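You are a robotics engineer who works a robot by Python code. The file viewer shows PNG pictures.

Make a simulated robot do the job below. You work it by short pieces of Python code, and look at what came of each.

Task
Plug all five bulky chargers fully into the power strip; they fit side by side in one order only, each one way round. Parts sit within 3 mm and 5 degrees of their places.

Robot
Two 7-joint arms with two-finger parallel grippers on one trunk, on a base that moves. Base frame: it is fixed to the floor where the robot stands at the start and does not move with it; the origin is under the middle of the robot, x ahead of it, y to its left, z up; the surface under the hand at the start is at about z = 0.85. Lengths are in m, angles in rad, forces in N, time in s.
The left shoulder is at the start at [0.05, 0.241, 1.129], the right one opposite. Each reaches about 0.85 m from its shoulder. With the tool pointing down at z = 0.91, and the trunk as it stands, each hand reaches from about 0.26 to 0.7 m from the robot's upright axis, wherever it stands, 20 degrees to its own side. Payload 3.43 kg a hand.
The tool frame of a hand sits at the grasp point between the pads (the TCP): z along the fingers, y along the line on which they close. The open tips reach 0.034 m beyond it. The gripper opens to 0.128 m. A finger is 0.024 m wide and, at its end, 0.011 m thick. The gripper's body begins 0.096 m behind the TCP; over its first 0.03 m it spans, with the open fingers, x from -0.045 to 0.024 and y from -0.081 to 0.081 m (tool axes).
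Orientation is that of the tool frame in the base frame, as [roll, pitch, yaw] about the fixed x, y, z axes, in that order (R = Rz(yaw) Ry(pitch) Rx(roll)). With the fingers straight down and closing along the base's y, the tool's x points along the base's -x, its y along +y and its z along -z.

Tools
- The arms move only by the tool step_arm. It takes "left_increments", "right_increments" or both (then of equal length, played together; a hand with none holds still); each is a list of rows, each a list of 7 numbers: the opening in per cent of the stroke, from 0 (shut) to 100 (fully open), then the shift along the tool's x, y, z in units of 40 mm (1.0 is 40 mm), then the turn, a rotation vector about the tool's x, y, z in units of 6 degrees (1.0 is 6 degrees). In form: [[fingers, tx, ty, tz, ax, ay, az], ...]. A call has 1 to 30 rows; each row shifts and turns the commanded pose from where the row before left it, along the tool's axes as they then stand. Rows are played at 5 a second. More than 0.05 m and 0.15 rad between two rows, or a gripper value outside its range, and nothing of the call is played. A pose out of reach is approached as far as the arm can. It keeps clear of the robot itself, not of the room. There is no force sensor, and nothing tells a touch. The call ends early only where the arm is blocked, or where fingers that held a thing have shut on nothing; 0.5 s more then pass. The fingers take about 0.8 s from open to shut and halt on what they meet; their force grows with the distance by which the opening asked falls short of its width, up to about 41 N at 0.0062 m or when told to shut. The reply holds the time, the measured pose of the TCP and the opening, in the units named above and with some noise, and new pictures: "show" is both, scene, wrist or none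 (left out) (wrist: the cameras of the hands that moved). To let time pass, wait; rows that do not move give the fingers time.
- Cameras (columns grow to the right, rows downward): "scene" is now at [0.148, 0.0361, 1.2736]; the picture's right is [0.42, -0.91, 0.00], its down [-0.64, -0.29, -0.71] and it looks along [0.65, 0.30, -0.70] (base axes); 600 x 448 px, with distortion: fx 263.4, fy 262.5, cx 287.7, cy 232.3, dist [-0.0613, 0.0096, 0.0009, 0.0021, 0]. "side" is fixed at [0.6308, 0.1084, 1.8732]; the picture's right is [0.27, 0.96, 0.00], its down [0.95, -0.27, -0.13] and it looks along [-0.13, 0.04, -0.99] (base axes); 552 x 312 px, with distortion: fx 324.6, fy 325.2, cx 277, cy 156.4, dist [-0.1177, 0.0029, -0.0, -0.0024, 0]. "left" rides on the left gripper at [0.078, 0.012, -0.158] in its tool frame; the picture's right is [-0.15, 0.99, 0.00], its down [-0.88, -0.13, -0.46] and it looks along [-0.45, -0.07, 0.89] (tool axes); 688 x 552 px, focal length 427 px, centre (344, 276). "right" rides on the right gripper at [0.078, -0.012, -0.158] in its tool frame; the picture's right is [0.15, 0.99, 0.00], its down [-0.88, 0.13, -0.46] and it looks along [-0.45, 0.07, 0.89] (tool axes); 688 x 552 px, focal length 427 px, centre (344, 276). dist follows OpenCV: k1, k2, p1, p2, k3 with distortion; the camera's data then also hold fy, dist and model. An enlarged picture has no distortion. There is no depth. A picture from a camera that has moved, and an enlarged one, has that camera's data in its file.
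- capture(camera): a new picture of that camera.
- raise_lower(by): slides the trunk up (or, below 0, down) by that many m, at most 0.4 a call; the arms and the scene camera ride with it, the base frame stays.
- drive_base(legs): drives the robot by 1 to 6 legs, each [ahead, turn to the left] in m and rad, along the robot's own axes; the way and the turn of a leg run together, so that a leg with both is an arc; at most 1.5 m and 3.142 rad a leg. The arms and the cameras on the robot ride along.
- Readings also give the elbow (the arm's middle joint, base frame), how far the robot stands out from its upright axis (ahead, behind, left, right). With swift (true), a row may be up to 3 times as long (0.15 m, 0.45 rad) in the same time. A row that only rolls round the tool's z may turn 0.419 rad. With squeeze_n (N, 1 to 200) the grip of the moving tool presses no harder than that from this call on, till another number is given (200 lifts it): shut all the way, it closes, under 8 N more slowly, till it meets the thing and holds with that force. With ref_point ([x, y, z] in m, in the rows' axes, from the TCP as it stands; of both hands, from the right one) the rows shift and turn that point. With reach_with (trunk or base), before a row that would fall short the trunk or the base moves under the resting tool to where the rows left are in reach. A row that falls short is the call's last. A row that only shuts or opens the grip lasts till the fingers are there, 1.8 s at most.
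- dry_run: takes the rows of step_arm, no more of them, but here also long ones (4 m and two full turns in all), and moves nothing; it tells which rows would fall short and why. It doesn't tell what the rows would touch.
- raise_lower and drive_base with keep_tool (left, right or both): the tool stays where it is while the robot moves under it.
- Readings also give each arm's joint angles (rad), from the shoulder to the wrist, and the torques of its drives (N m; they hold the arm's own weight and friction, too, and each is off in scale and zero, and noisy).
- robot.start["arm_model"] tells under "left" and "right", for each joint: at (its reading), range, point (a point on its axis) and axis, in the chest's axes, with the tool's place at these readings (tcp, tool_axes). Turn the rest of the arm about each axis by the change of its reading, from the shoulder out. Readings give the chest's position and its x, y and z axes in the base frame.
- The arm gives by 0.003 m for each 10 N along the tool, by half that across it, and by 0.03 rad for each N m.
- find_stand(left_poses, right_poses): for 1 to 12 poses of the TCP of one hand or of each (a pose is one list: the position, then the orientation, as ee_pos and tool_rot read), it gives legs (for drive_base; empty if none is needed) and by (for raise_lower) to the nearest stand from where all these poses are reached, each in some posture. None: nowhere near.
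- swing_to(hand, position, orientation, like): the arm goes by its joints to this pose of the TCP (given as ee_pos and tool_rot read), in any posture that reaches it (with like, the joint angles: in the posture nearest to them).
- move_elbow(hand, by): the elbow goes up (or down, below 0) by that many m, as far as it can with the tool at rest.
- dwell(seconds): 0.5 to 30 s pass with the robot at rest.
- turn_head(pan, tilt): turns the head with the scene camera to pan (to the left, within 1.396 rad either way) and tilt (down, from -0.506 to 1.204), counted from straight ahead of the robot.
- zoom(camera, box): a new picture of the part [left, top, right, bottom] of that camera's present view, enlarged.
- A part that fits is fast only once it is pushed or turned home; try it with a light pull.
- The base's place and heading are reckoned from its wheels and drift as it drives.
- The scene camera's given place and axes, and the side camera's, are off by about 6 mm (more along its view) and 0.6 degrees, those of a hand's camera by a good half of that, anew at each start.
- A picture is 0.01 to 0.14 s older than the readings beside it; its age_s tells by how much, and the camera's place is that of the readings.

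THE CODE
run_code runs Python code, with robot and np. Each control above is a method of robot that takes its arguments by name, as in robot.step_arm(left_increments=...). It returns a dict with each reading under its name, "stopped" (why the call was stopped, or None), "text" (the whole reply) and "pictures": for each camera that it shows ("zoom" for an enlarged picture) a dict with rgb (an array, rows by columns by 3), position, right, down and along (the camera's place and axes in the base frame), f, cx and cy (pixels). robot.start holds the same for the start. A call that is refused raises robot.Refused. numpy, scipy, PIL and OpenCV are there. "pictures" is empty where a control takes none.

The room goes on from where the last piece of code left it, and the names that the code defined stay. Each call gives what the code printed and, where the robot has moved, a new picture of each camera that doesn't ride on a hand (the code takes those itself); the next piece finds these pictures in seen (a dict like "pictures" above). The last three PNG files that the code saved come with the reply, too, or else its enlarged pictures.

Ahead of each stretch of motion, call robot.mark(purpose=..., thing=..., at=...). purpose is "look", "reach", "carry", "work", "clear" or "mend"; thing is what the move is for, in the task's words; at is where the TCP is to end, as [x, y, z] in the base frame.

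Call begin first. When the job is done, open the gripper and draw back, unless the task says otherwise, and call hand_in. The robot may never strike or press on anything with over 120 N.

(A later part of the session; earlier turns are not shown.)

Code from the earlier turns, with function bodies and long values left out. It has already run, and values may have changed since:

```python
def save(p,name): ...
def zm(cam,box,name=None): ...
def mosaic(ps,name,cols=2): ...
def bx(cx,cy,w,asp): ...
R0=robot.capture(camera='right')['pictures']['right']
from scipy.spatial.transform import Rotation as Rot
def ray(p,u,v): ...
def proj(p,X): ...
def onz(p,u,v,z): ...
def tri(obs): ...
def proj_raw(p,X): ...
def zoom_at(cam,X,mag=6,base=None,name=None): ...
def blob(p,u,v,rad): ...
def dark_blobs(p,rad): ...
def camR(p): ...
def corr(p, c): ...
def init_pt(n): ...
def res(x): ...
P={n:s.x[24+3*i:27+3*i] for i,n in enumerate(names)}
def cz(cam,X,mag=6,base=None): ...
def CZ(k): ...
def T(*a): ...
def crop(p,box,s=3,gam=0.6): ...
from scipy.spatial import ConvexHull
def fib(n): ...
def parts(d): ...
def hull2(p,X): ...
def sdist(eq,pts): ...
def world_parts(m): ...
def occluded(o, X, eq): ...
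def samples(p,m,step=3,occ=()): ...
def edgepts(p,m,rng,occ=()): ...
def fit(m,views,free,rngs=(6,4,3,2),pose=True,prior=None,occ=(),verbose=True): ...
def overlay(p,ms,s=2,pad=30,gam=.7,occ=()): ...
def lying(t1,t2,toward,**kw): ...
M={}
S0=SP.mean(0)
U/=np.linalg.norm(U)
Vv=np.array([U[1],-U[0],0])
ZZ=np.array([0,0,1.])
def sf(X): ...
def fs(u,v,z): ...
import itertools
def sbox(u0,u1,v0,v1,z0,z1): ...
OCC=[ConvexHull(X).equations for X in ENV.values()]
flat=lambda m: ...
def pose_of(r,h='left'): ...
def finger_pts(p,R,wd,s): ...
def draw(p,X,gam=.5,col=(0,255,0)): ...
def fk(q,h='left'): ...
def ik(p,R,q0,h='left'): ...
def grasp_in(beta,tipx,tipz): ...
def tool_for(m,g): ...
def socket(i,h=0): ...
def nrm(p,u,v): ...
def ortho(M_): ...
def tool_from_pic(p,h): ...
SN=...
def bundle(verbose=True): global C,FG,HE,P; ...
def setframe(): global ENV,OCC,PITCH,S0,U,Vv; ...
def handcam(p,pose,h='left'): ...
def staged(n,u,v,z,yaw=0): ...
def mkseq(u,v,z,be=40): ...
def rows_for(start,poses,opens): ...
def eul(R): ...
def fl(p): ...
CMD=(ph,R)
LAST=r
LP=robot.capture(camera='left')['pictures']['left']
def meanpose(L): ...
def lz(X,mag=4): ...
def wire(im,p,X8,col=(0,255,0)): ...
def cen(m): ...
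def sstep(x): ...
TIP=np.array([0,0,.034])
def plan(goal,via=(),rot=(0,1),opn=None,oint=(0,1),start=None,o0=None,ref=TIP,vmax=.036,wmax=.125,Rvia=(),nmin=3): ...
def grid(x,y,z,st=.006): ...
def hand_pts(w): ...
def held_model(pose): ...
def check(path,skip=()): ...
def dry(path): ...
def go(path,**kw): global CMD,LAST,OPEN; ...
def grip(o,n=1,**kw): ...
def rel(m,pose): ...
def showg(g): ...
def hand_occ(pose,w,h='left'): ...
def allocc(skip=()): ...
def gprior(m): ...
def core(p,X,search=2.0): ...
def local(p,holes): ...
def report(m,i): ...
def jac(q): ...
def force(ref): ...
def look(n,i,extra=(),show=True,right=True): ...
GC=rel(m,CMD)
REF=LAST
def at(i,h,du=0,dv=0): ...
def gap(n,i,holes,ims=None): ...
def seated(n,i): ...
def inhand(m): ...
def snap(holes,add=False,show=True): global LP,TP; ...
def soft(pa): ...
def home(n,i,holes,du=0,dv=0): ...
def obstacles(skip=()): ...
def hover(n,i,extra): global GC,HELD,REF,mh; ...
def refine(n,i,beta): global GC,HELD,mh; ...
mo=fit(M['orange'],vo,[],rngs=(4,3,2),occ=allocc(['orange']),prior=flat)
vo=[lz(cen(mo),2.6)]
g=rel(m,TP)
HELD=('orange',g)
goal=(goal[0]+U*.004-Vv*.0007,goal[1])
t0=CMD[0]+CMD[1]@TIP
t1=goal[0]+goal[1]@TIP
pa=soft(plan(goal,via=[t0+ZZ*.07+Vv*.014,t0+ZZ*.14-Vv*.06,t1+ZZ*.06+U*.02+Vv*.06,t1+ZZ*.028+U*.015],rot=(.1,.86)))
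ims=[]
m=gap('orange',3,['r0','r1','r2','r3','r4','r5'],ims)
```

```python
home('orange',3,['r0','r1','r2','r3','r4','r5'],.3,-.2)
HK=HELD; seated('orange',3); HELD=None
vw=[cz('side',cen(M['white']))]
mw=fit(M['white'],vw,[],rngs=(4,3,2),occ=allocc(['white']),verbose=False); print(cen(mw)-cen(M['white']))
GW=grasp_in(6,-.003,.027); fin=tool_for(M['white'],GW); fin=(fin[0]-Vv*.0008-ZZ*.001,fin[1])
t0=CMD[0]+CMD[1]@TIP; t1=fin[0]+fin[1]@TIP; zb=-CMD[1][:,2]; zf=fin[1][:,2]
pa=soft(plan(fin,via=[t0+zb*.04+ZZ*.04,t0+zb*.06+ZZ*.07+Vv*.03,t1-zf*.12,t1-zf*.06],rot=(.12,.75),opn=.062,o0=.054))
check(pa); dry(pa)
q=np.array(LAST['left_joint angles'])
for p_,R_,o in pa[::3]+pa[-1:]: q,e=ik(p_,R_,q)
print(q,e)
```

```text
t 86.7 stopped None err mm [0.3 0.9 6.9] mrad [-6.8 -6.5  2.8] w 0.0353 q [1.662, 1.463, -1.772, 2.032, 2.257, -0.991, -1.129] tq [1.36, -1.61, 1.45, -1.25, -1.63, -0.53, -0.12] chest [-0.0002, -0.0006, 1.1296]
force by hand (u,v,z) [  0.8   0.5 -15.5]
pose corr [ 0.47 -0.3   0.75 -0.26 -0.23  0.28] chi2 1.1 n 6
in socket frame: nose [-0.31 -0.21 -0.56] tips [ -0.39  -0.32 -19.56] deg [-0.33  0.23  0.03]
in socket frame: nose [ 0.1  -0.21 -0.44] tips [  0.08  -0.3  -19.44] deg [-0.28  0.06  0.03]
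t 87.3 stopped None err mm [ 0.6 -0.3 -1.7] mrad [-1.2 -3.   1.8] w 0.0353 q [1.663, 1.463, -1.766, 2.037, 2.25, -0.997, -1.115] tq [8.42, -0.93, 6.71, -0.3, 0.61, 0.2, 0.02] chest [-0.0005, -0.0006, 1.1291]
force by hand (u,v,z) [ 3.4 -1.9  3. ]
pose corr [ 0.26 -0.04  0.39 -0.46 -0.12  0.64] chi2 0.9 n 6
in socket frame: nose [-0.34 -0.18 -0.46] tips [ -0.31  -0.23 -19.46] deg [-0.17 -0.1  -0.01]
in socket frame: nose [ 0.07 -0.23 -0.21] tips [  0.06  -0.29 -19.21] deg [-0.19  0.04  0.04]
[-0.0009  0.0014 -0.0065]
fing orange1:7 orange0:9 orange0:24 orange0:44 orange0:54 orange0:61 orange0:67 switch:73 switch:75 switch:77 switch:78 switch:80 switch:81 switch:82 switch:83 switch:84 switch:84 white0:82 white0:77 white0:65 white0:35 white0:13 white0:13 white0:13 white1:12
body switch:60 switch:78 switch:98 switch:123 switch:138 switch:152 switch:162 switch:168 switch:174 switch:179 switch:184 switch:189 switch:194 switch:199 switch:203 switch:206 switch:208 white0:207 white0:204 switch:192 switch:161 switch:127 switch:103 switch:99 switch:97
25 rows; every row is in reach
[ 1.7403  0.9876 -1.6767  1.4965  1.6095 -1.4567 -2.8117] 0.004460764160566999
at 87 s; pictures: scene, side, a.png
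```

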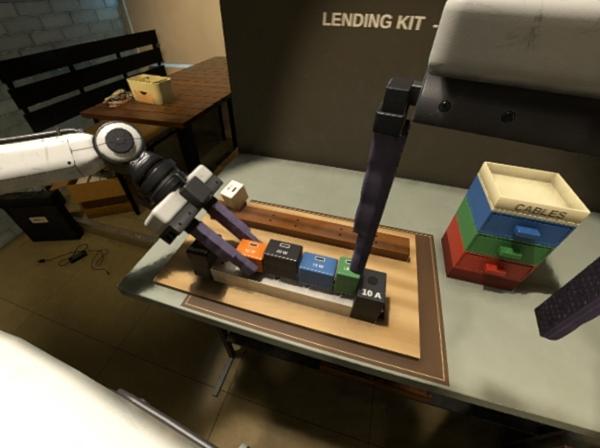

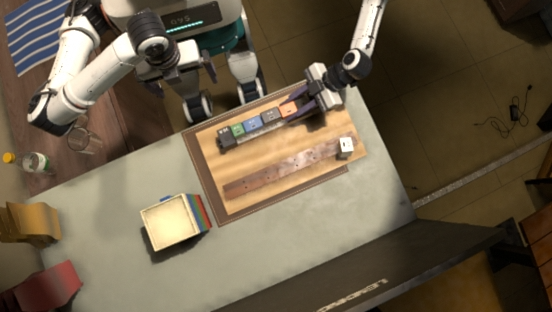

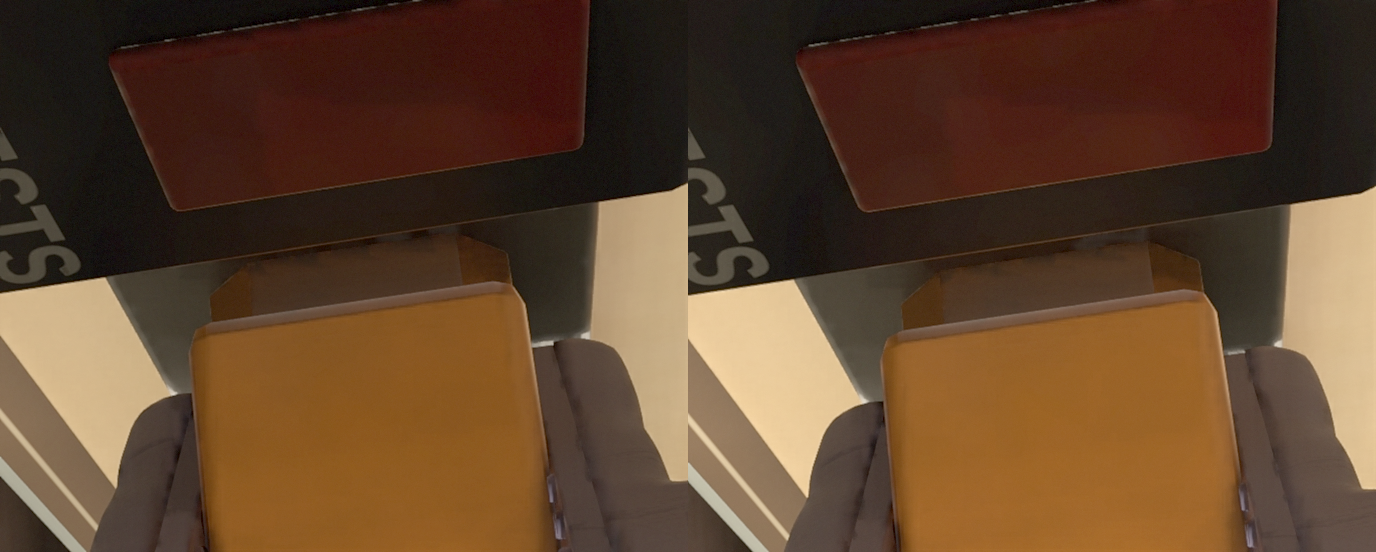

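```python
vw=[cz('side',cen(M['white'])),cz('scene',cen(M['white']))]
mosaic([overlay(v,M['white'],pad=40) for v in vw],'a.png')
```

```text
at 87 s; pictures: a.png
```

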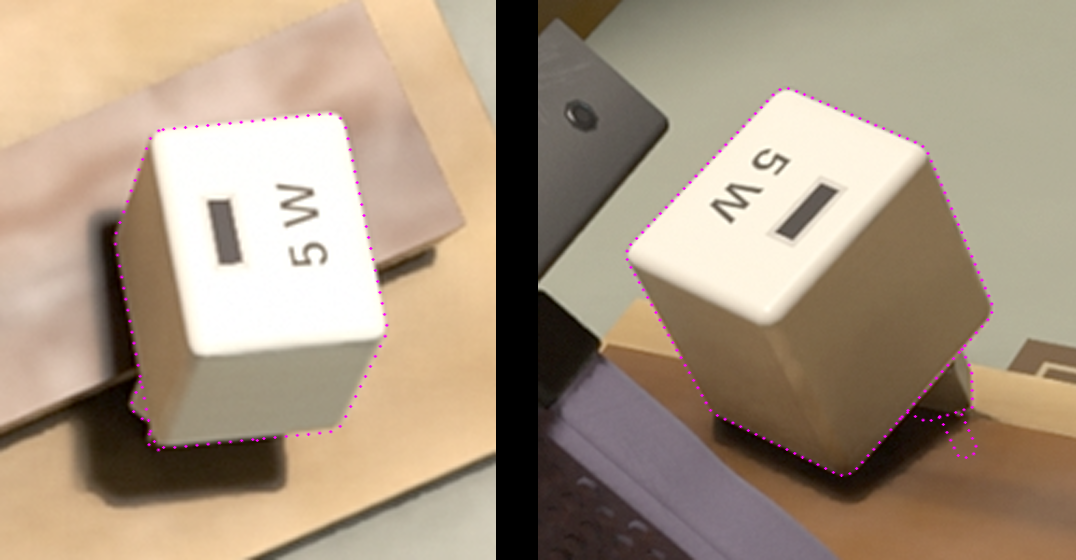

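```python
robot.mark(purpose='clear',thing='orange charger',at=fl(CMD[0]))
grip(.054)
robot.mark(purpose='reach',thing='white charger',at=fl(fin[0]))
go(pa)
snap([])
mw=M['white']
vw=[lz(cen(mw),2.2),cz('scene',cen(mw)),cz('side',cen(mw))]
m=fit(mw,vw[:1],[],rngs=(10,6,3,2),occ=allocc(['white']),prior=lambda m:list(Rot.from_matrix(m['R']@mw['R'].T).as_rotvec()/.002)); showg(rel(m,TP))
mosaic([overlay(vw[0],m,pad=100),overlay(vw[1],mw,pad=100)],'a.png')
```

```text
t 88.1 stopped None err mm [-0.3 -0.3  0.8] mrad [-1.2 -3.   0.8] w 0.0544 q [1.665, 1.463, -1.765, 2.037, 2.248, -0.998, -1.114] tq [7.7, -0.04, 6.13, -0.72, 0.47, 0.37, -0.02] chest [-0.0007, -0.0006, 1.1294]
t 93.4 stopped None err mm [ 0.4 -1.4  0.4] mrad [-5.5 -4.2 -2. ] w 0.06 q [1.782, 0.988, -1.737, 1.499, 1.637, -1.429, -2.813] tq [12.79, -0.83, 6.62, -0.93, -0.18, 0.32, 0.02] chest [-0.0007, -0.0006, 1.1289]
pose corr [0. 0. 0. 0. 0. 0.] chi2 0.0 n 0
rms 0.478 301 t [0.5606 0.3514 0.8816] {'a': np.float64(31.2), 'b': np.float64(14.4), 'W': 36.0, 'Hb': np.float64(46.2), 'Hn': 12.0, 'r': 3.0, 'ny': 17.8, 'nx': 6.9, 'nf': 11.9, 'Lp': 19.0, 'pr': 2.0}
[[ 0.9503 -0.1676  0.2623]
 [ 0.1736  0.9848  0.0003]
 [-0.2583  0.0452  0.965 ]]
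grasp: tip [-2.37 -0.78 27.5 ] beta 5.46 y axis [-0.0031 -1.      0.0082]
at 93 s; pictures: scene, side, a.png
```

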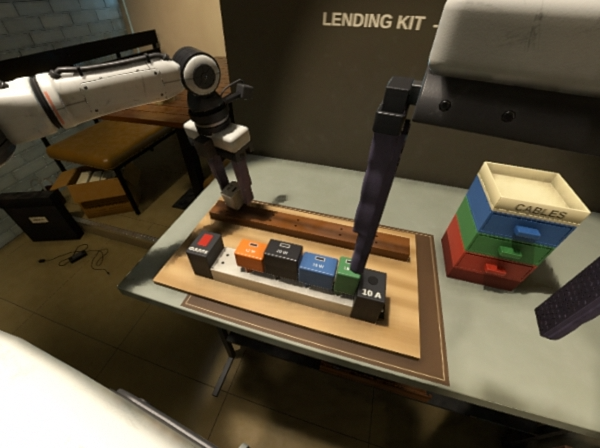

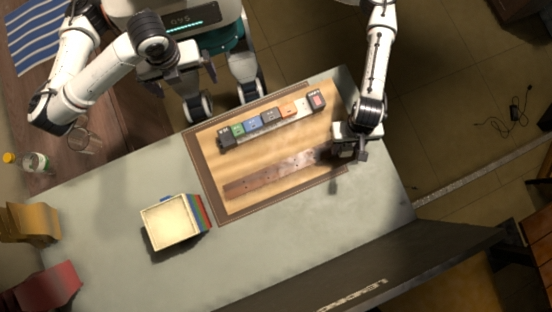

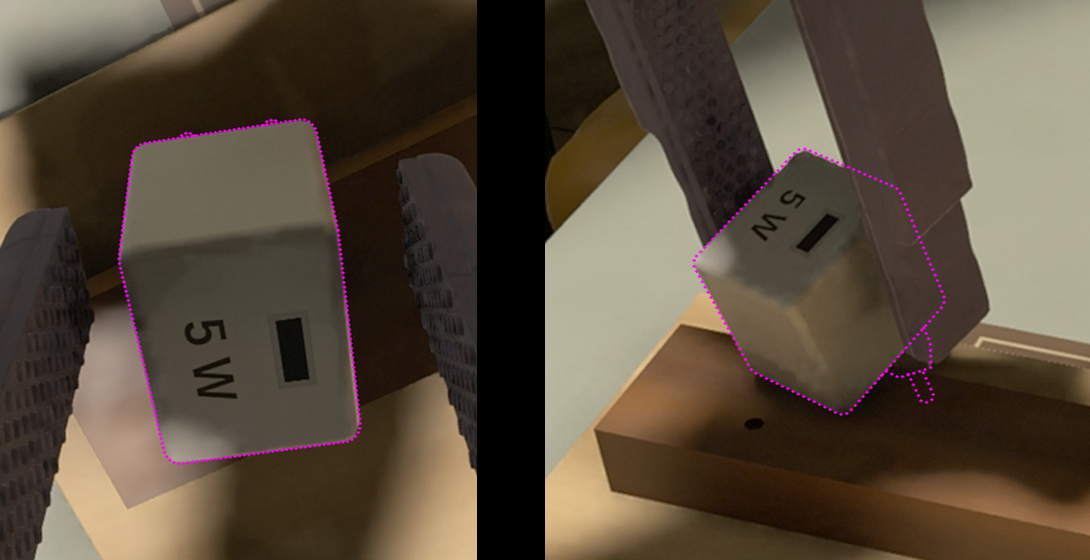

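```python
grip(0); snap([])
HELD=('white',grasp_in(5.5,-.0024,.0275))
vw=[lz(cen(mw),2.8),cz('scene',cen(mw))]
m=fit(held_model(TP),vw,[],rngs=(8,5,3,2),occ=allocc(['white']),prior=inhand); g=rel(m,TP); showg(g); print(m['t']-mw['t'])
mosaic([overlay(v,m,pad=60) for v in vw],'a.png')
M['white']=m; HELD=('white',g)
goal=tool_for(socket(4,.025),g); goal=(goal[0]+U*.003-Vv*.0007,goal[1])
t0=CMD[0]+CMD[1]@TIP; t1=goal[0]+goal[1]@TIP
pa=soft(plan(goal,via=[t0+ZZ*.07+Vv*.008,t0+ZZ*.11-Vv*.04,t1+ZZ*.055+U*.006+Vv*.04,t1+ZZ*.035+U*.003],rot=(.12,.8))); check(pa); dry(pa)
```

```text
t 94.6 stopped None err mm [ 0.5 -1.2  0.6] mrad [-2.6 -4.7 -0.5] w 0.0349 q [1.782, 0.988, -1.737, 1.499, 1.637, -1.428, -2.813] tq [12.86, -1.57, 6.68, -1.5, -0.16, 0.27, -0.01] chest [-0.0007, -0.0006, 1.1289]
pose corr [0. 0. 0. 0. 0. 0.] chi2 0.0 n 0
rms 0.602 429 t [0.5602 0.3509 0.8817] {'a': np.float64(31.2), 'b': np.float64(14.4), 'W': 36.0, 'Hb': np.float64(46.2), 'Hn': 12.0, 'r': 3.0, 'ny': 17.8, 'nx': 6.9, 'nf': 11.9, 'Lp': 19.0, 'pr': 2.0}
[[ 0.9556 -0.1678  0.2423]
 [ 0.1726  0.985   0.0015]
 [-0.2389  0.0403  0.9702]]
grasp: tip [-2.59  0.04 27.38] beta 4.26 y axis [-0.0034 -1.      0.0078]
[-0.001  -0.0001 -0.0008]
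fing rail:29 rail:55 rail:88 switch:103 switch:99 switch:91 switch:81 switch:75 switch:76 switch:77 switch:78 switch:78 switch:78 switch:77 switch:76 switch:74 orange0:68 orange0:62 orange0:43 orange0:26 orange0:23 switch:21
body switch:107 switch:132 switch:165 switch:183 switch:191 switch:195 orange0:197 orange0:196 orange0:195 orange0:196 orange0:196 black0:195 black0:193 black0:191 black0:188 black0:185 black0:181 black0:175 black0:158 black0:136 black0:132 black0:129
load rail:3 rail:12 rail:45 rail:62 rail:69 rail:73 switch:69 switch:61 switch:59 switch:60 switch:59 switch:52 switch:47 switch:37 switch:31 switch:29 switch:27 switch:23 switch:8 orange0:5 orange0:4 orange0:4
22 rows; every row is in reach
at 95 s; pictures: scene, side, a.png
```

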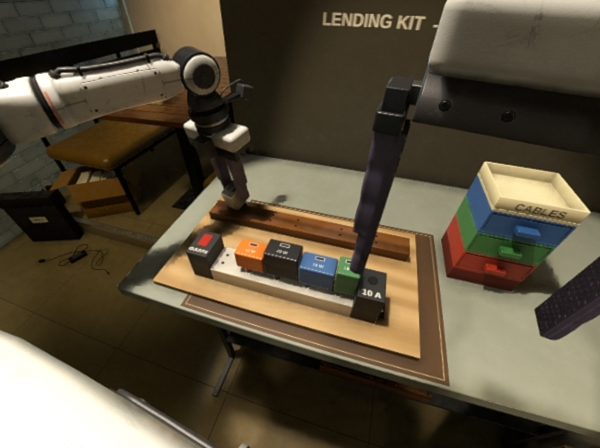

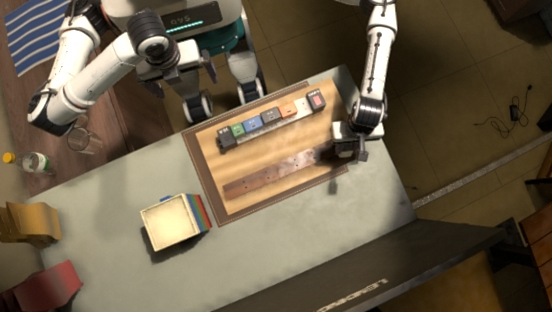

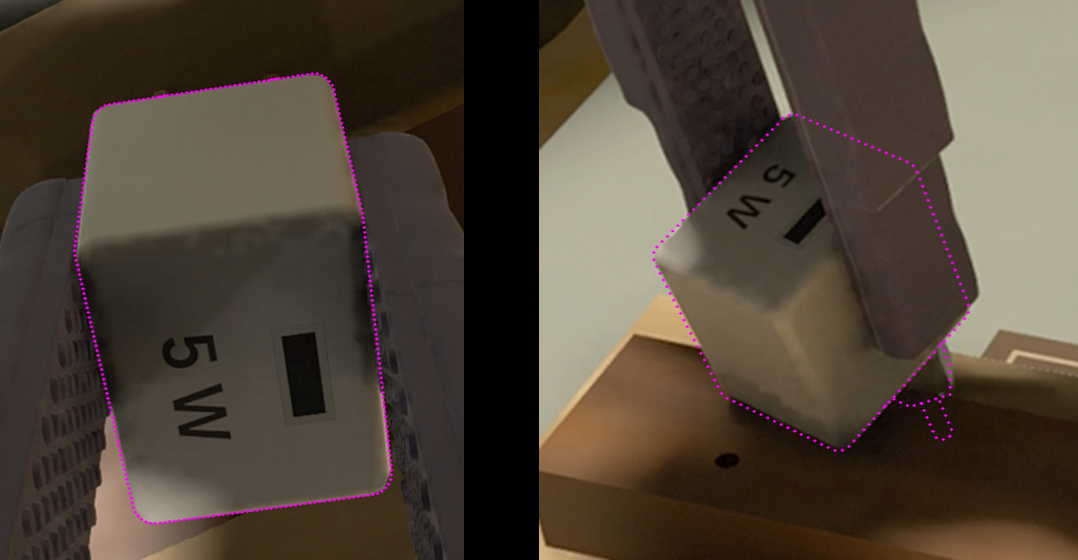

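```python
g=grasp_in(5.5,-.0026,.0274); HELD=('white',g)
goal=tool_for(socket(4,.026),g); goal=(goal[0]+U*.003-Vv*.0007,goal[1]); t1=goal[0]+goal[1]@TIP
pa=soft(plan(goal,via=[t0+ZZ*.07+Vv*.008,t0+ZZ*.11-Vv*.04,t1+ZZ*.055+U*.004+Vv*.04,t1+ZZ*.035+U*.001],rot=(.12,.8)))
robot.mark(purpose='carry',thing='white charger',at=fl(tool_for(socket(4),g)[0]))
go(pa)
snap([])
m=held_model(TP); report(m,4)
vs=[lz(cen(m),2.5),cz('scene',m['t']+ZZ*.01),handcam(zoom_at('right',m['t'],6,R0),SN[1]['pose'],'right')]
mosaic([overlay(v,m,gam=.6,pad=90) for v in vs]+[LP],'a.png',2)
```

```text
t 99.3 stopped None err mm [-0.1 -0.  -0.4] mrad [-4.8 -2.2 -5.2] w 0.0349 q [2.018, 1.171, -1.775, 2.066, 1.873, -1.587, -0.552] tq [9.36, -3.6, 6.2, -2.02, -0.08, 0.21, 0.01] chest [-0.0007, -0.0005, 1.1296]
pose corr [0. 0. 0. 0. 0. 0.] chi2 0.0 n 0
in socket frame: nose [ 2.76  0.82 26.43] tips [2.66 0.78 7.43] deg [-0.11  0.27 -0.28]
at 99 s; pictures: scene, side, a.png
```

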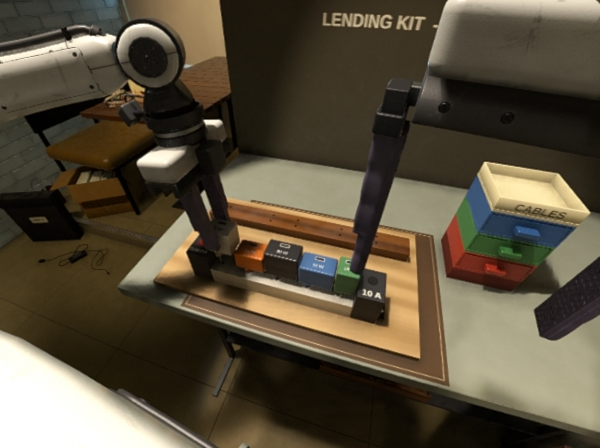

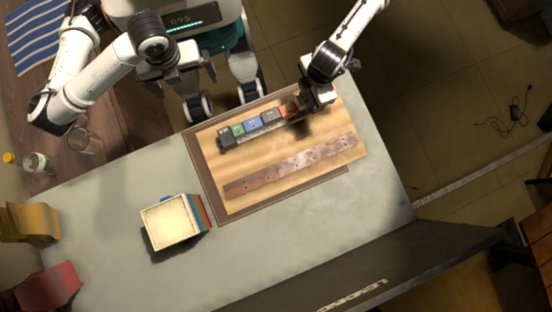

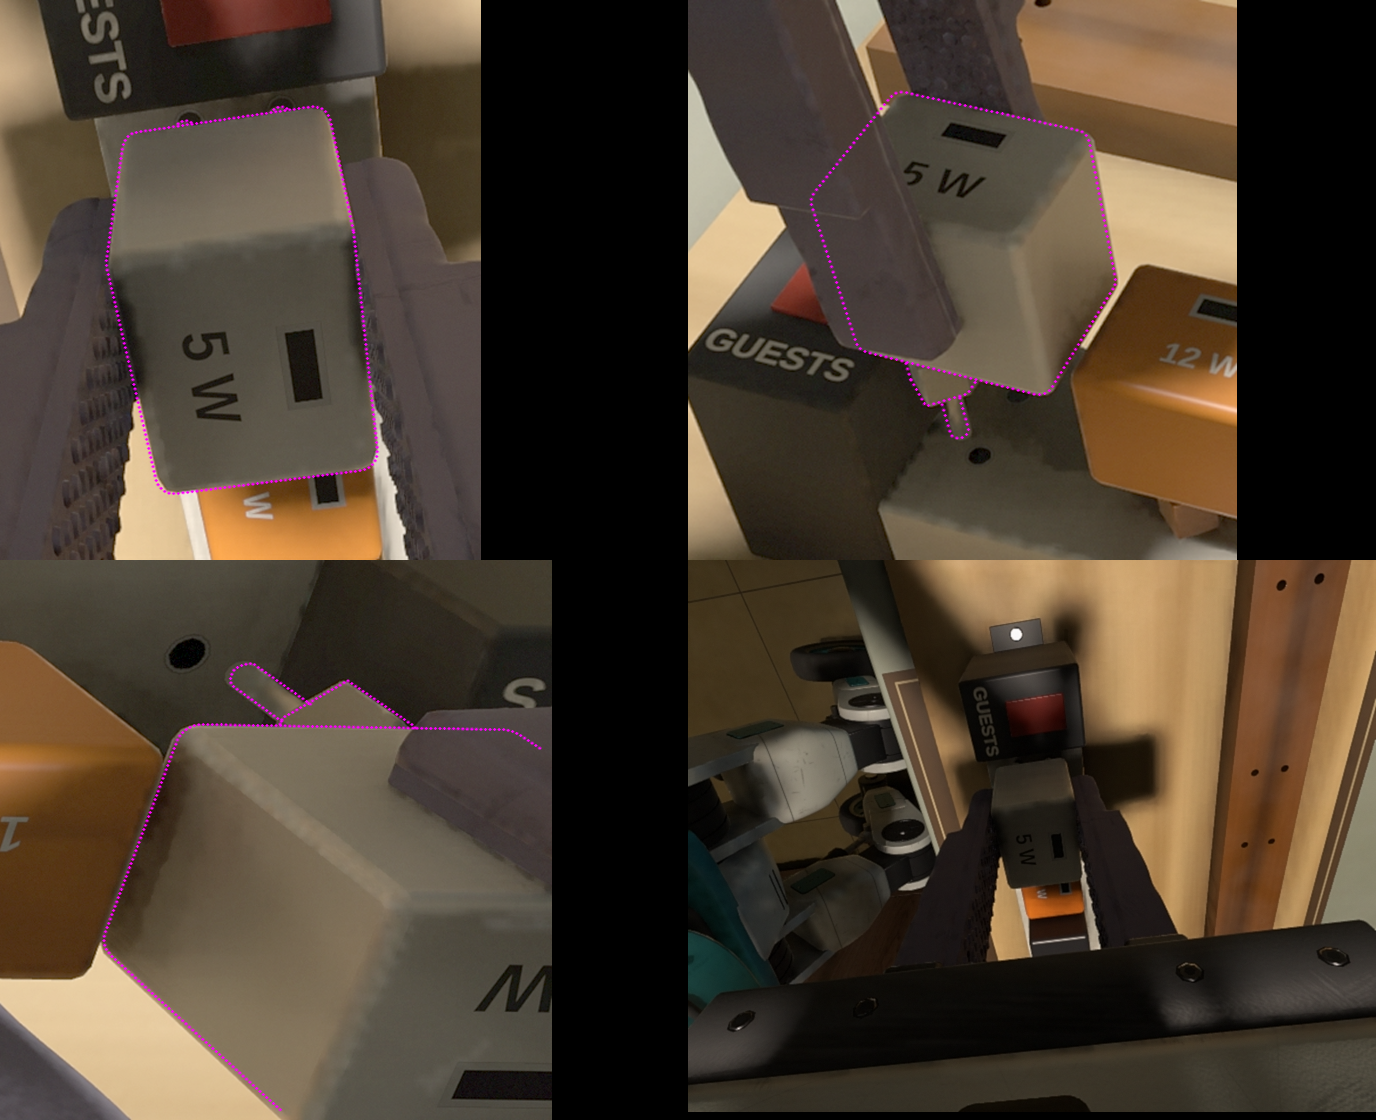

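```python
P['r9']=P['r8']+Vv*.019
RH=['r4','r5','r6','r7','r8','r9']
snap(RH); m=held_model(TP); report(m,4)
vs=[lz(cen(m),2.8),local(vs[1],['s8']),local(vs[2],['s8'])]
def tight(n): return list(OCC)+[ConvexHull(np.array(list(itertools.product((-.0125,.0125),(s*.0185,s*(.0175+t)),z)))@TP[1].T+TP[0]).equations for s in(-1,1) for t,z in((.011,(-.01,.034)),(.018,(-.1,-.003)))]+allocc([n])[len(OCC)+2:]
m=fit(m,vs,['a','b','Hb'],rngs=(4,3,2,2),occ=tight('white'),prior=gprior); report(m,4); showg(rel(m,TP))
mosaic([overlay(v,m,gam=.6,pad=60) for v in vs],'a.png',2)
```

```text
r4 [-4.8  0.3] 0.85; r5 [-4.8  0.5] 0.85; r6 [-4.  -0.2] 0.85; r7 [-4.1  0.2] 0.85; r8 [-2.9 -0.5] 0.85; r9 [-3.1 -0.2] 0.85; pose corr [ 0.45 -0.19 -0.1  -0.45 -0.15  1.36] chi2 1.6 n 6
in socket frame: nose [ 2.48  0.39 26.33] tips [2.38 0.35 7.33] deg [-0.11  0.3  -0.2 ]
   s8 [ 0.5 -0.1] 0.82 7.5
   s8 [-0.2 -0. ] 0.85 12.0
rms 0.506 776 t [0.383  0.2758 0.9262] {'a': np.float64(31.0), 'b': np.float64(14.3), 'W': 36.0, 'Hb': np.float64(46.3), 'Hn': 12.0, 'r': 3.0, 'ny': 17.8, 'nx': 6.9, 'nf': 11.9, 'Lp': 19.0, 'pr': 2.0}
[[-0.1258  0.9921 -0.0028]
 [-0.992  -0.1257  0.0068]
 [ 0.0064  0.0036  1.    ]]
in socket frame: nose [ 2.35  0.67 25.95] tips [2.29 0.8  6.95] deg [ 0.39  0.16 -0.2 ]
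grasp: tip [-2.39 -0.04 27.79] beta 5.64 y axis [-0.     -1.      0.0088]
at 99 s; pictures: a.png
```

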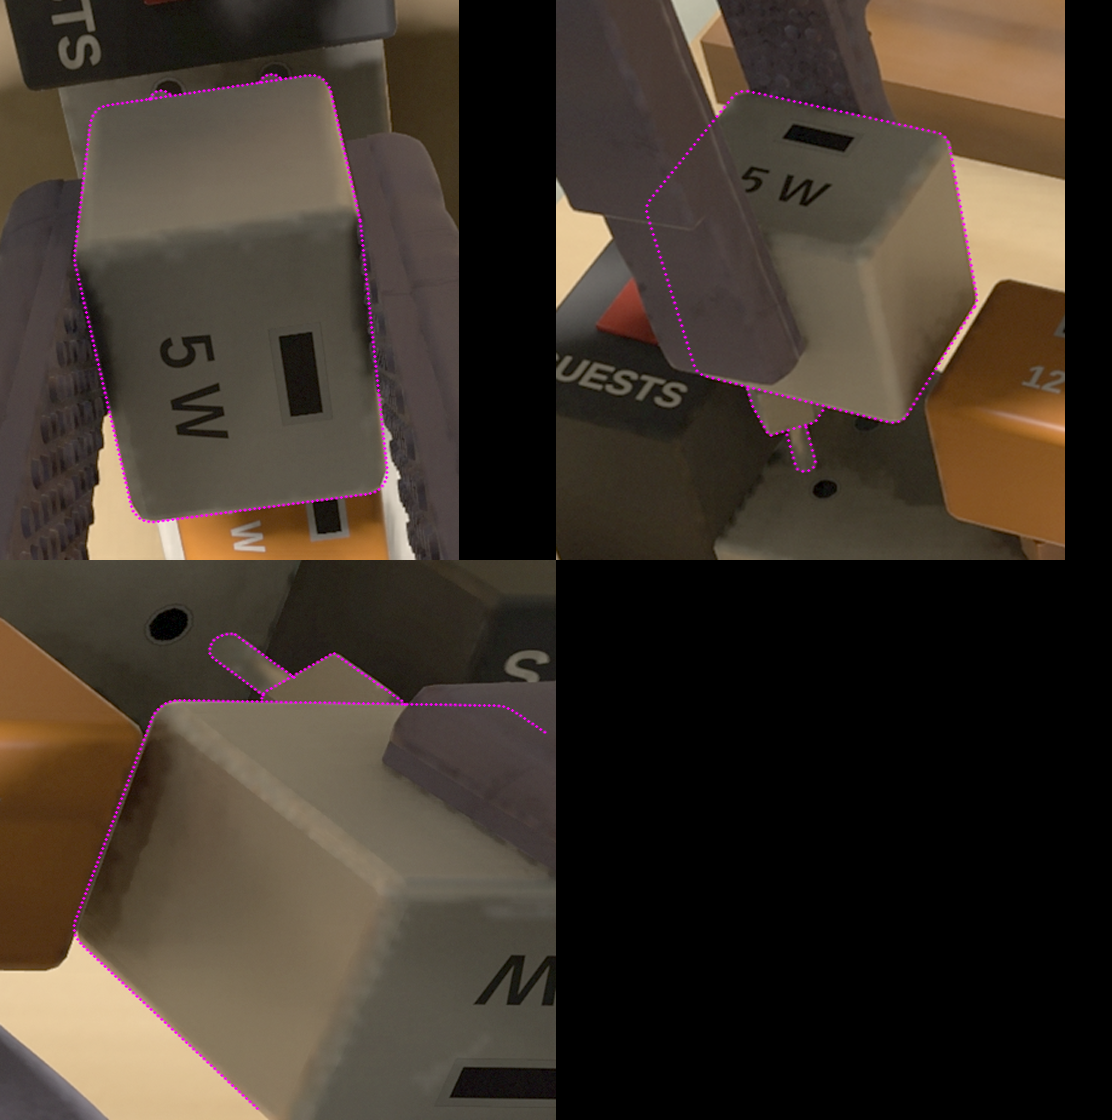

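```python
M['white']['d']=m['d']; GC=rel(m,CMD); HELD=('white',rel(m,TP)); REF=LAST
robot.mark(purpose='work',thing='white charger into the power strip',at=fl(tool_for(socket(4),GC)[0]))
go([at(4,24,.3),at(4,21.5),at(4,18.5),at(4,15),at(4,12)]); force(REF)
def wlook():
    snap(RH,show=False); m=held_model(TP); report(m,4)
    vs=[lz(cen(m),2.8),cz('scene',m['t']+ZZ*.01),handcam(zoom_at('right',m['t'],6,R0),SN[1]['pose'],'right')]
    m=fit(m,vs,[],rngs=(4,3,2),occ=tight('white'),prior=gprior,verbose=False); report(m,4); showg(rel(m,TP))
    return m,[crop(v,[0,0,700,700],1,.6) for v in vs[1:]]
m,ims=wlook(); mosaic(ims,'a.png')
```

```text
t 100.6 stopped None err mm [-0.9 -0.1  0.6] mrad [-6.2 -4.6  1.2] w 0.0349 q [1.991, 1.175, -1.784, 2.086, 1.84, -1.555, -0.534] tq [8.41, -3.13, 5.42, -1.81, -0.15, 0.02, 0.04] chest [-0.0008, -0.0006, 1.1296]
force by hand (u,v,z) [ 0.6 -0.2 -2.5]
pose corr [ 0.7   0.25  0.46 -0.32 -0.38  0.78] chi2 1.3 n 6
in socket frame: nose [ 0.09 -0.29 13.77] tips [ 0.08 -0.33 -5.23] deg [-0.1   0.04  0.31]
in socket frame: nose [ 0.03 -0.25 13.73] tips [-0.   -0.28 -5.27] deg [-0.1   0.1   0.23]
grasp: tip [-2.37 -0.09 27.82] beta 5.57 y axis [ 0.0013 -1.      0.0087]
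at 101 s; pictures: scene, side, a.png
```

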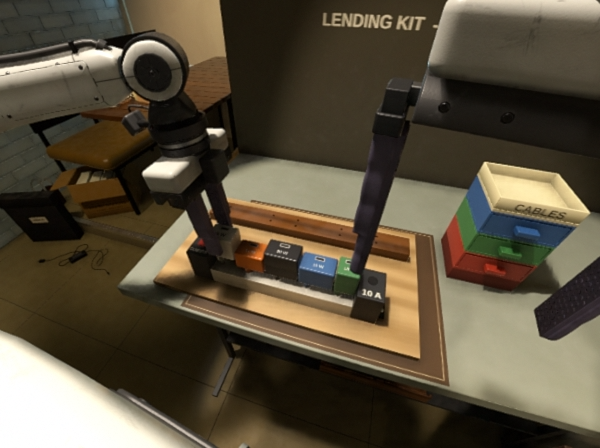

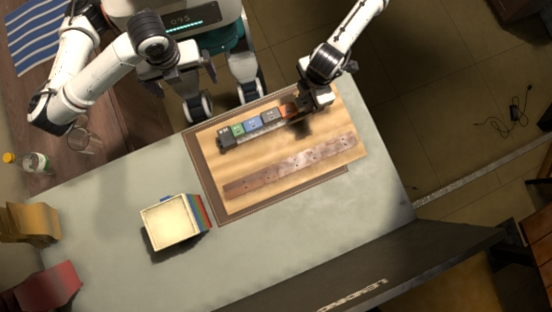

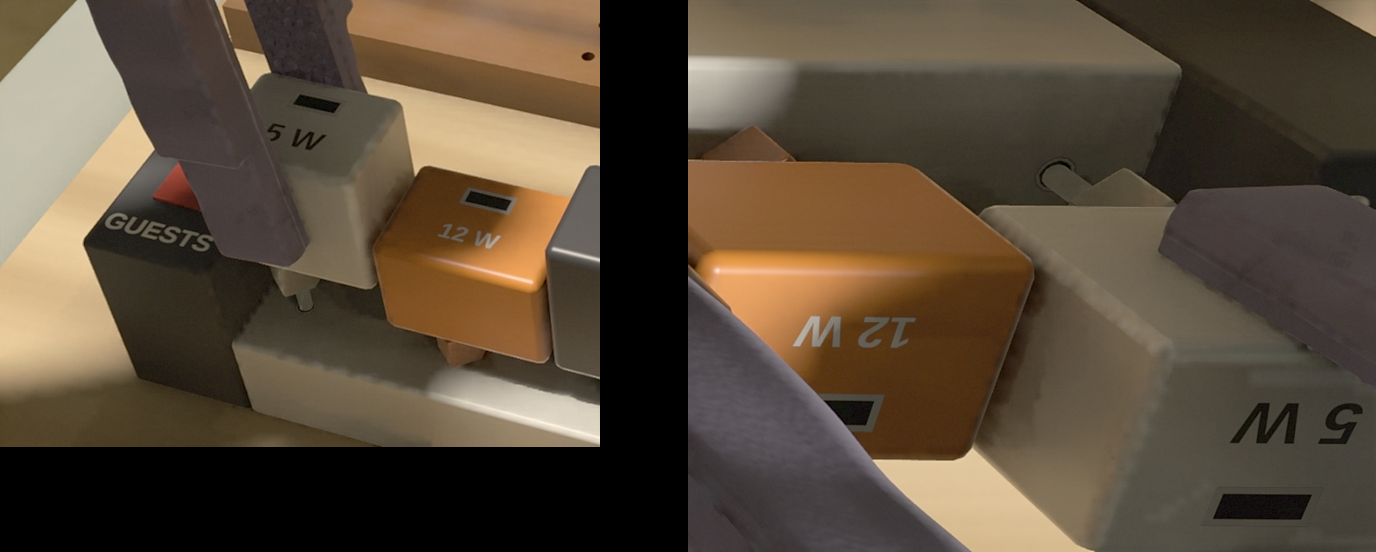

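```python
go([at(4,h,0,-.2) for h in(8.5,5,1.5,-2,-5.5,-8.5)]); force(REF)
m,ims=wlook()
if abs(m['t'][2]-S0[2])<.0007:
    go([at(4,h,0,-.2) for h in(-3,0,1.3)]); force(REF)
    m,im2=wlook(); ims+=im2
mosaic(ims,'a.png')
```

```text
t 102.0 stopped None err mm [ 0.4 -0.8  6.8] mrad [-1.2 -4.  -0.8] w 0.0349 q [1.957, 1.178, -1.794, 2.096, 1.805, -1.527, -0.534] tq [4.21, -3.39, 2.18, -1.18, -0.25, 0.54, 0.01] chest [-0.0009, 0.0001, 1.1298]
force by hand (u,v,z) [ -2.3   1.5 -15.7]
pose corr [ 0.59  0.23  1.1  -0.38 -0.6   0.65] chi2 2.2 n 6
in socket frame: nose [ 0.02 -0.25 -0.35] tips [  0.08  -0.3  -19.35] deg [-0.15 -0.19  0.2 ]
in socket frame: nose [ 0.49 -0.86 -0.01] tips [  0.69  -1.14 -19.  ] deg [-0.84 -0.59  0.53]
grasp: tip [-2.67  0.26 27.48] beta 6.04 y axis [-0.0057 -1.     -0.0033]
t 102.6 stopped None err mm [ 0.4 -0.7 -3. ] mrad [-3.2 -4.2 -0.8] w 0.0349 q [1.958, 1.18, -1.789, 2.1, 1.808, -1.531, -0.531] tq [10.22, -1.91, 7.66, -1.92, 0.15, 0.13, 0.02] chest [0.0005, -0.0003, 1.1297]
force by hand (u,v,z) [ 0.5 -1.1  4.7]
pose corr [ 0.55  0.23  0.97 -0.11 -0.49  0.43] chi2 1.7 n 6
in socket frame: nose [ 0.08 -0.27 -0.46] tips [  0.11  -0.3  -19.46] deg [-0.11 -0.11  0.19]
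in socket frame: nose [ 0.38 -0.37 -0.61] tips [  0.67  -0.5  -19.6 ] deg [-0.39 -0.9   0.43]
grasp: tip [-2.31 -0.06 27.97] beta 6.43 y axis [-0.0041 -1.      0.0038]
at 103 s; pictures: scene, side, a.png
```

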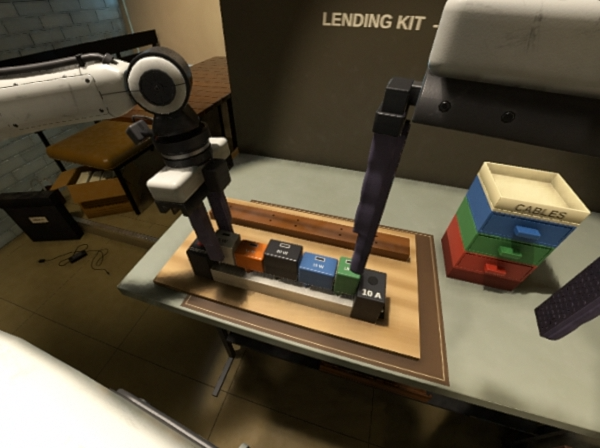

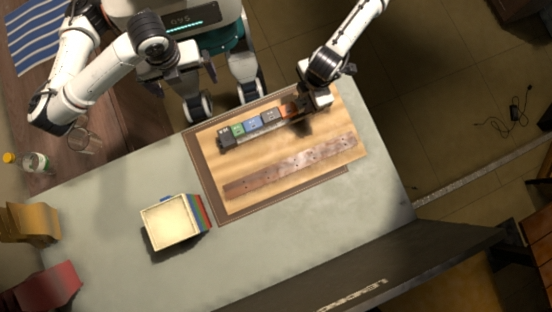

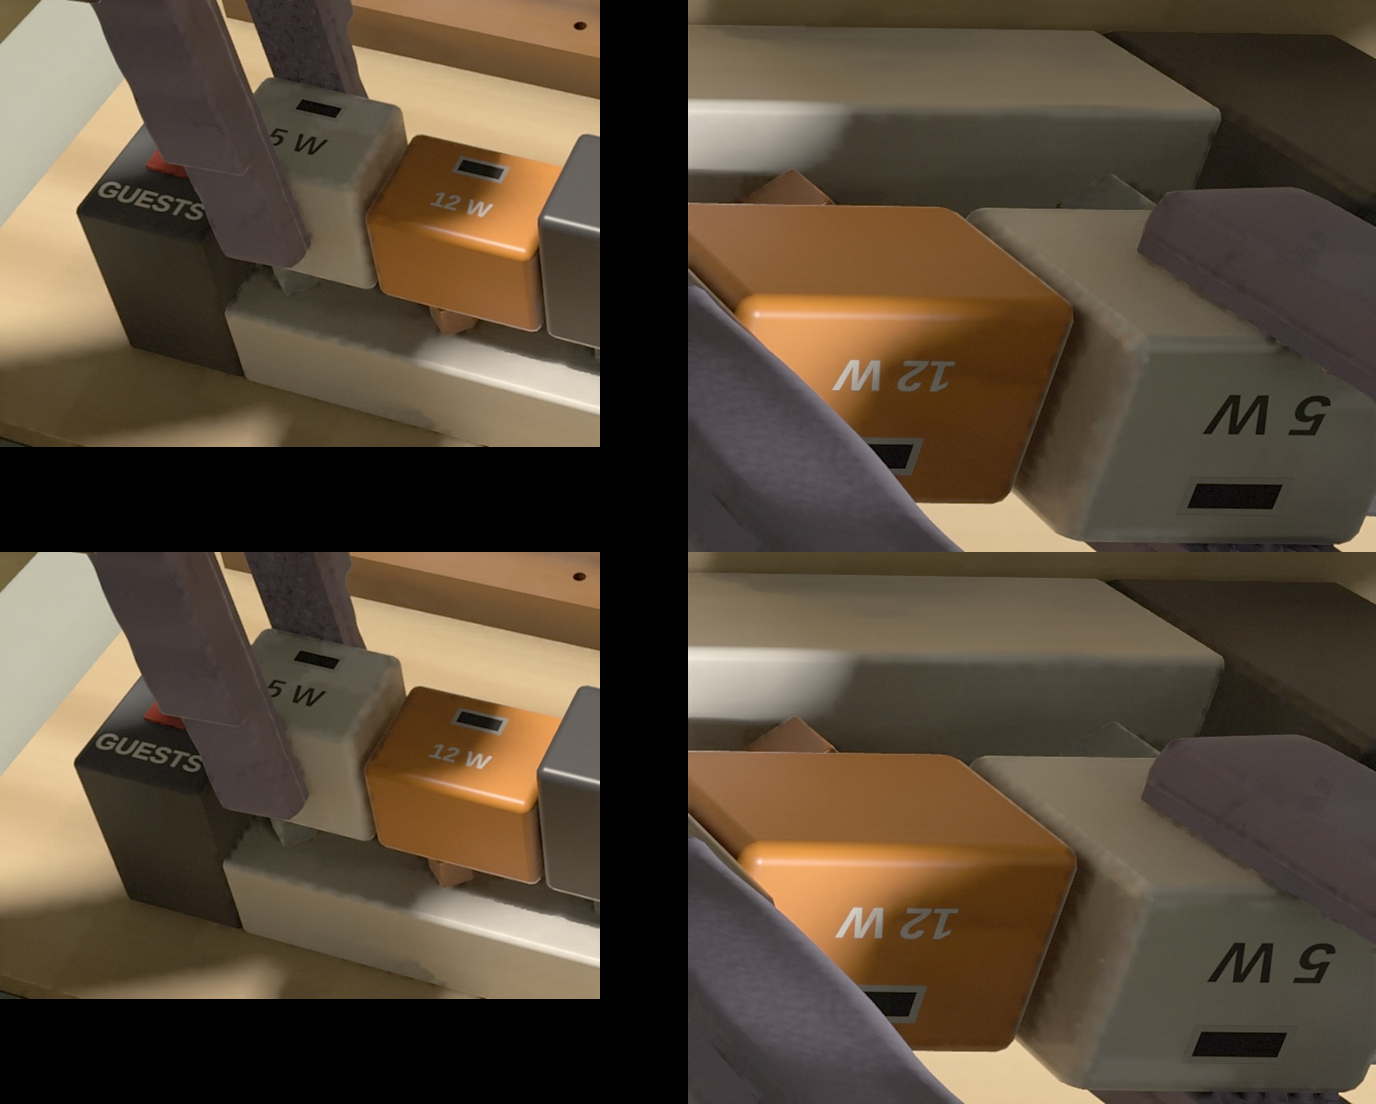

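```python
seated('white',4); HELD=None
goal=(CMD[0]+ZZ*.15+U*.07+Vv*.02,CMD[1]); t0=CMD[0]+CMD[1]@TIP
pa=plan(goal,via=[t0+ZZ*.10+U*.003],opn=.128,o0=.054,oint=(.25,1)); check(pa); dry(pa)
robot.mark(purpose='clear',thing='white charger',at=fl(goal[0]))
grip(.054); go(pa)
snap([])
for i,n in enumerate(['green','blue','black','orange','white']):
    c=cen(M[n]); vs=[cz('scene',c),cz('side',c),handcam(zoom_at('right',c,5,R0),SN[1]['pose'],'right')]
    m=fit(M[n],vs,[],rngs=(4,3,2),occ=allocc([n]),verbose=False); print(n,end=' '); report(m,i)
a=cz('scene',fs(0,0,20),2.7); b=cz('side',fs(0,0,20),3.8); c=cz('scene',fs(55,0,15),5.5); d=cz('scene',fs(-70,0,15),5)
mosaic([crop(v,[0,0,700,700],1,.7) for v in(a,b,c,d)],'a.png')
```

```text
fing switch:6 white0:9 white0:33 white0:62 white0:85 white0:109 white0:126 white0:132
body white0:108 white0:131 white0:161 white0:190 white0:212 white0:234 white0:250 white0:254
8 rows; every row is in reach
t 103.4 stopped None err mm [ 0.1  0.1 -0. ] mrad [-3.2 -4.2 -0.8] w 0.054 q [1.96, 1.18, -1.787, 2.096, 1.812, -1.534, -0.532] tq [9.32, -2.91, 5.87, -2.24, -0.08, 0.1, 0.01] chest [0.0003, -0.0004, 1.1301]
t 105.4 stopped None err mm [-1.4  0.1 -1.5] mrad [-6.2 -4.6 -2.8] w 0.1271 q [2.201, 1.166, -1.641, 1.751, 1.993, -1.941, -0.756] tq [9.18, -4.68, 5.27, -2.11, -0.13, 0.15, 0.07] chest [0.0002, -0.0004, 1.1295]
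pose corr [0. 0. 0. 0. 0. 0.] chi2 0.0 n 0
green in socket frame: nose [-0.16 -0.12 -0.39] tips [ -0.13  -0.03 -19.39] deg [ 0.27 -0.1  -0.13]
blue in socket frame: nose [ 0.17 -0.36 -0.59] tips [  0.24  -0.55 -19.59] deg [-0.56 -0.23  0.06]
black in socket frame: nose [-0.43 -0.14 -0.81] tips [ -0.37  -0.13 -19.81] deg [ 0.04 -0.2   0.03]
orange in socket frame: nose [ 0.11 -0.13 -0.34] tips [  0.3   -0.21 -19.34] deg [-0.24 -0.56  0.07]
white in socket frame: nose [ 0.62 -0.41 -0.7 ] tips [  0.72  -0.53 -19.7 ] deg [-0.35 -0.32  0.19]
at 105 s; pictures: scene, side, a.png
```

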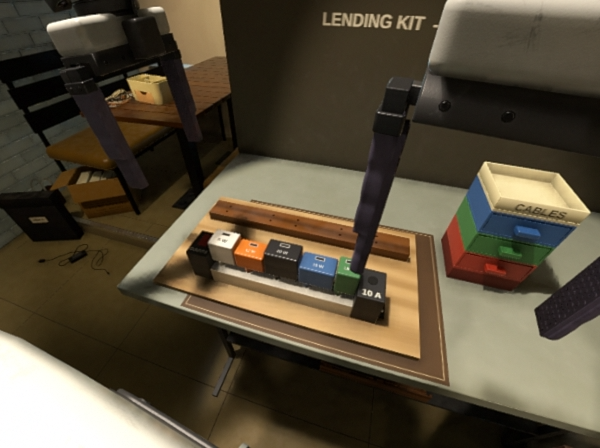

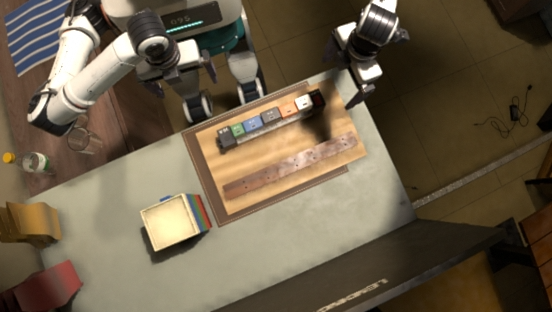

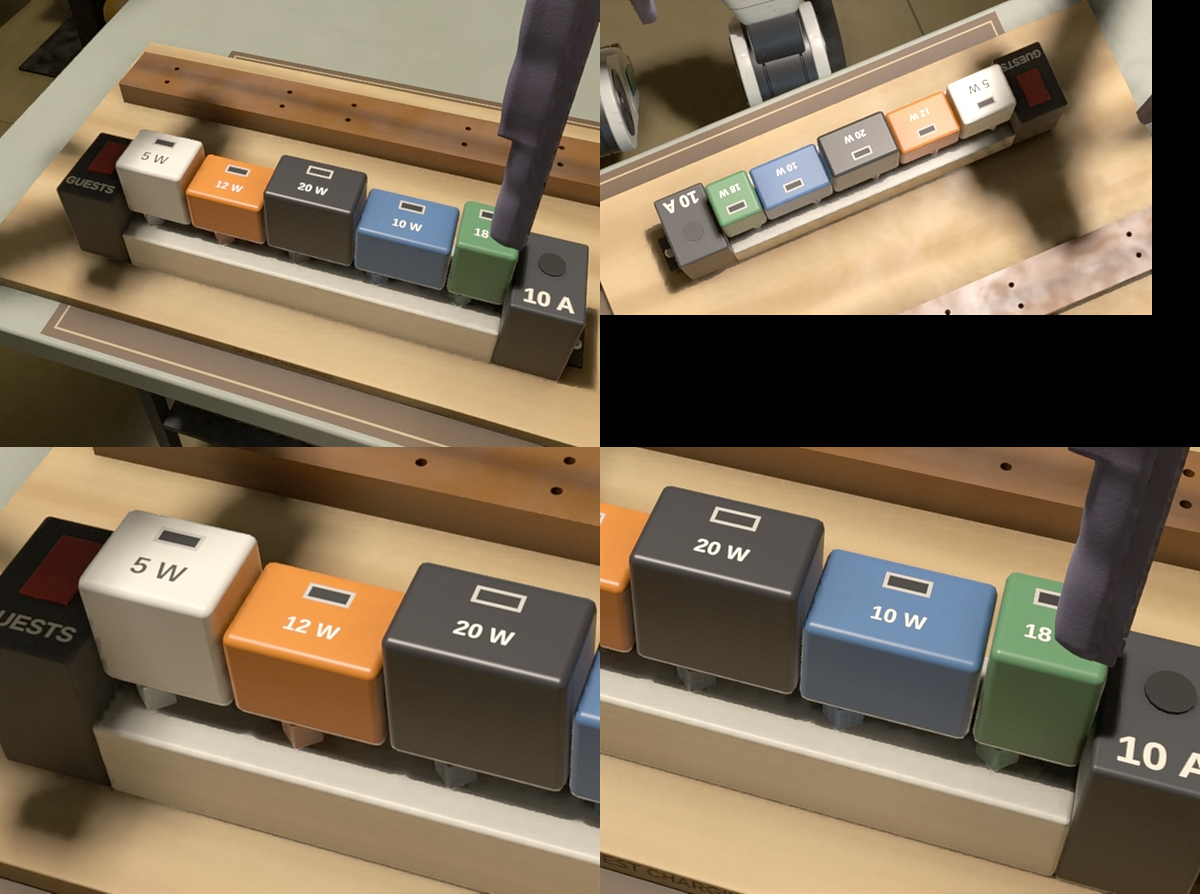

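Request:
hand_in()

```text
Handed in.
```

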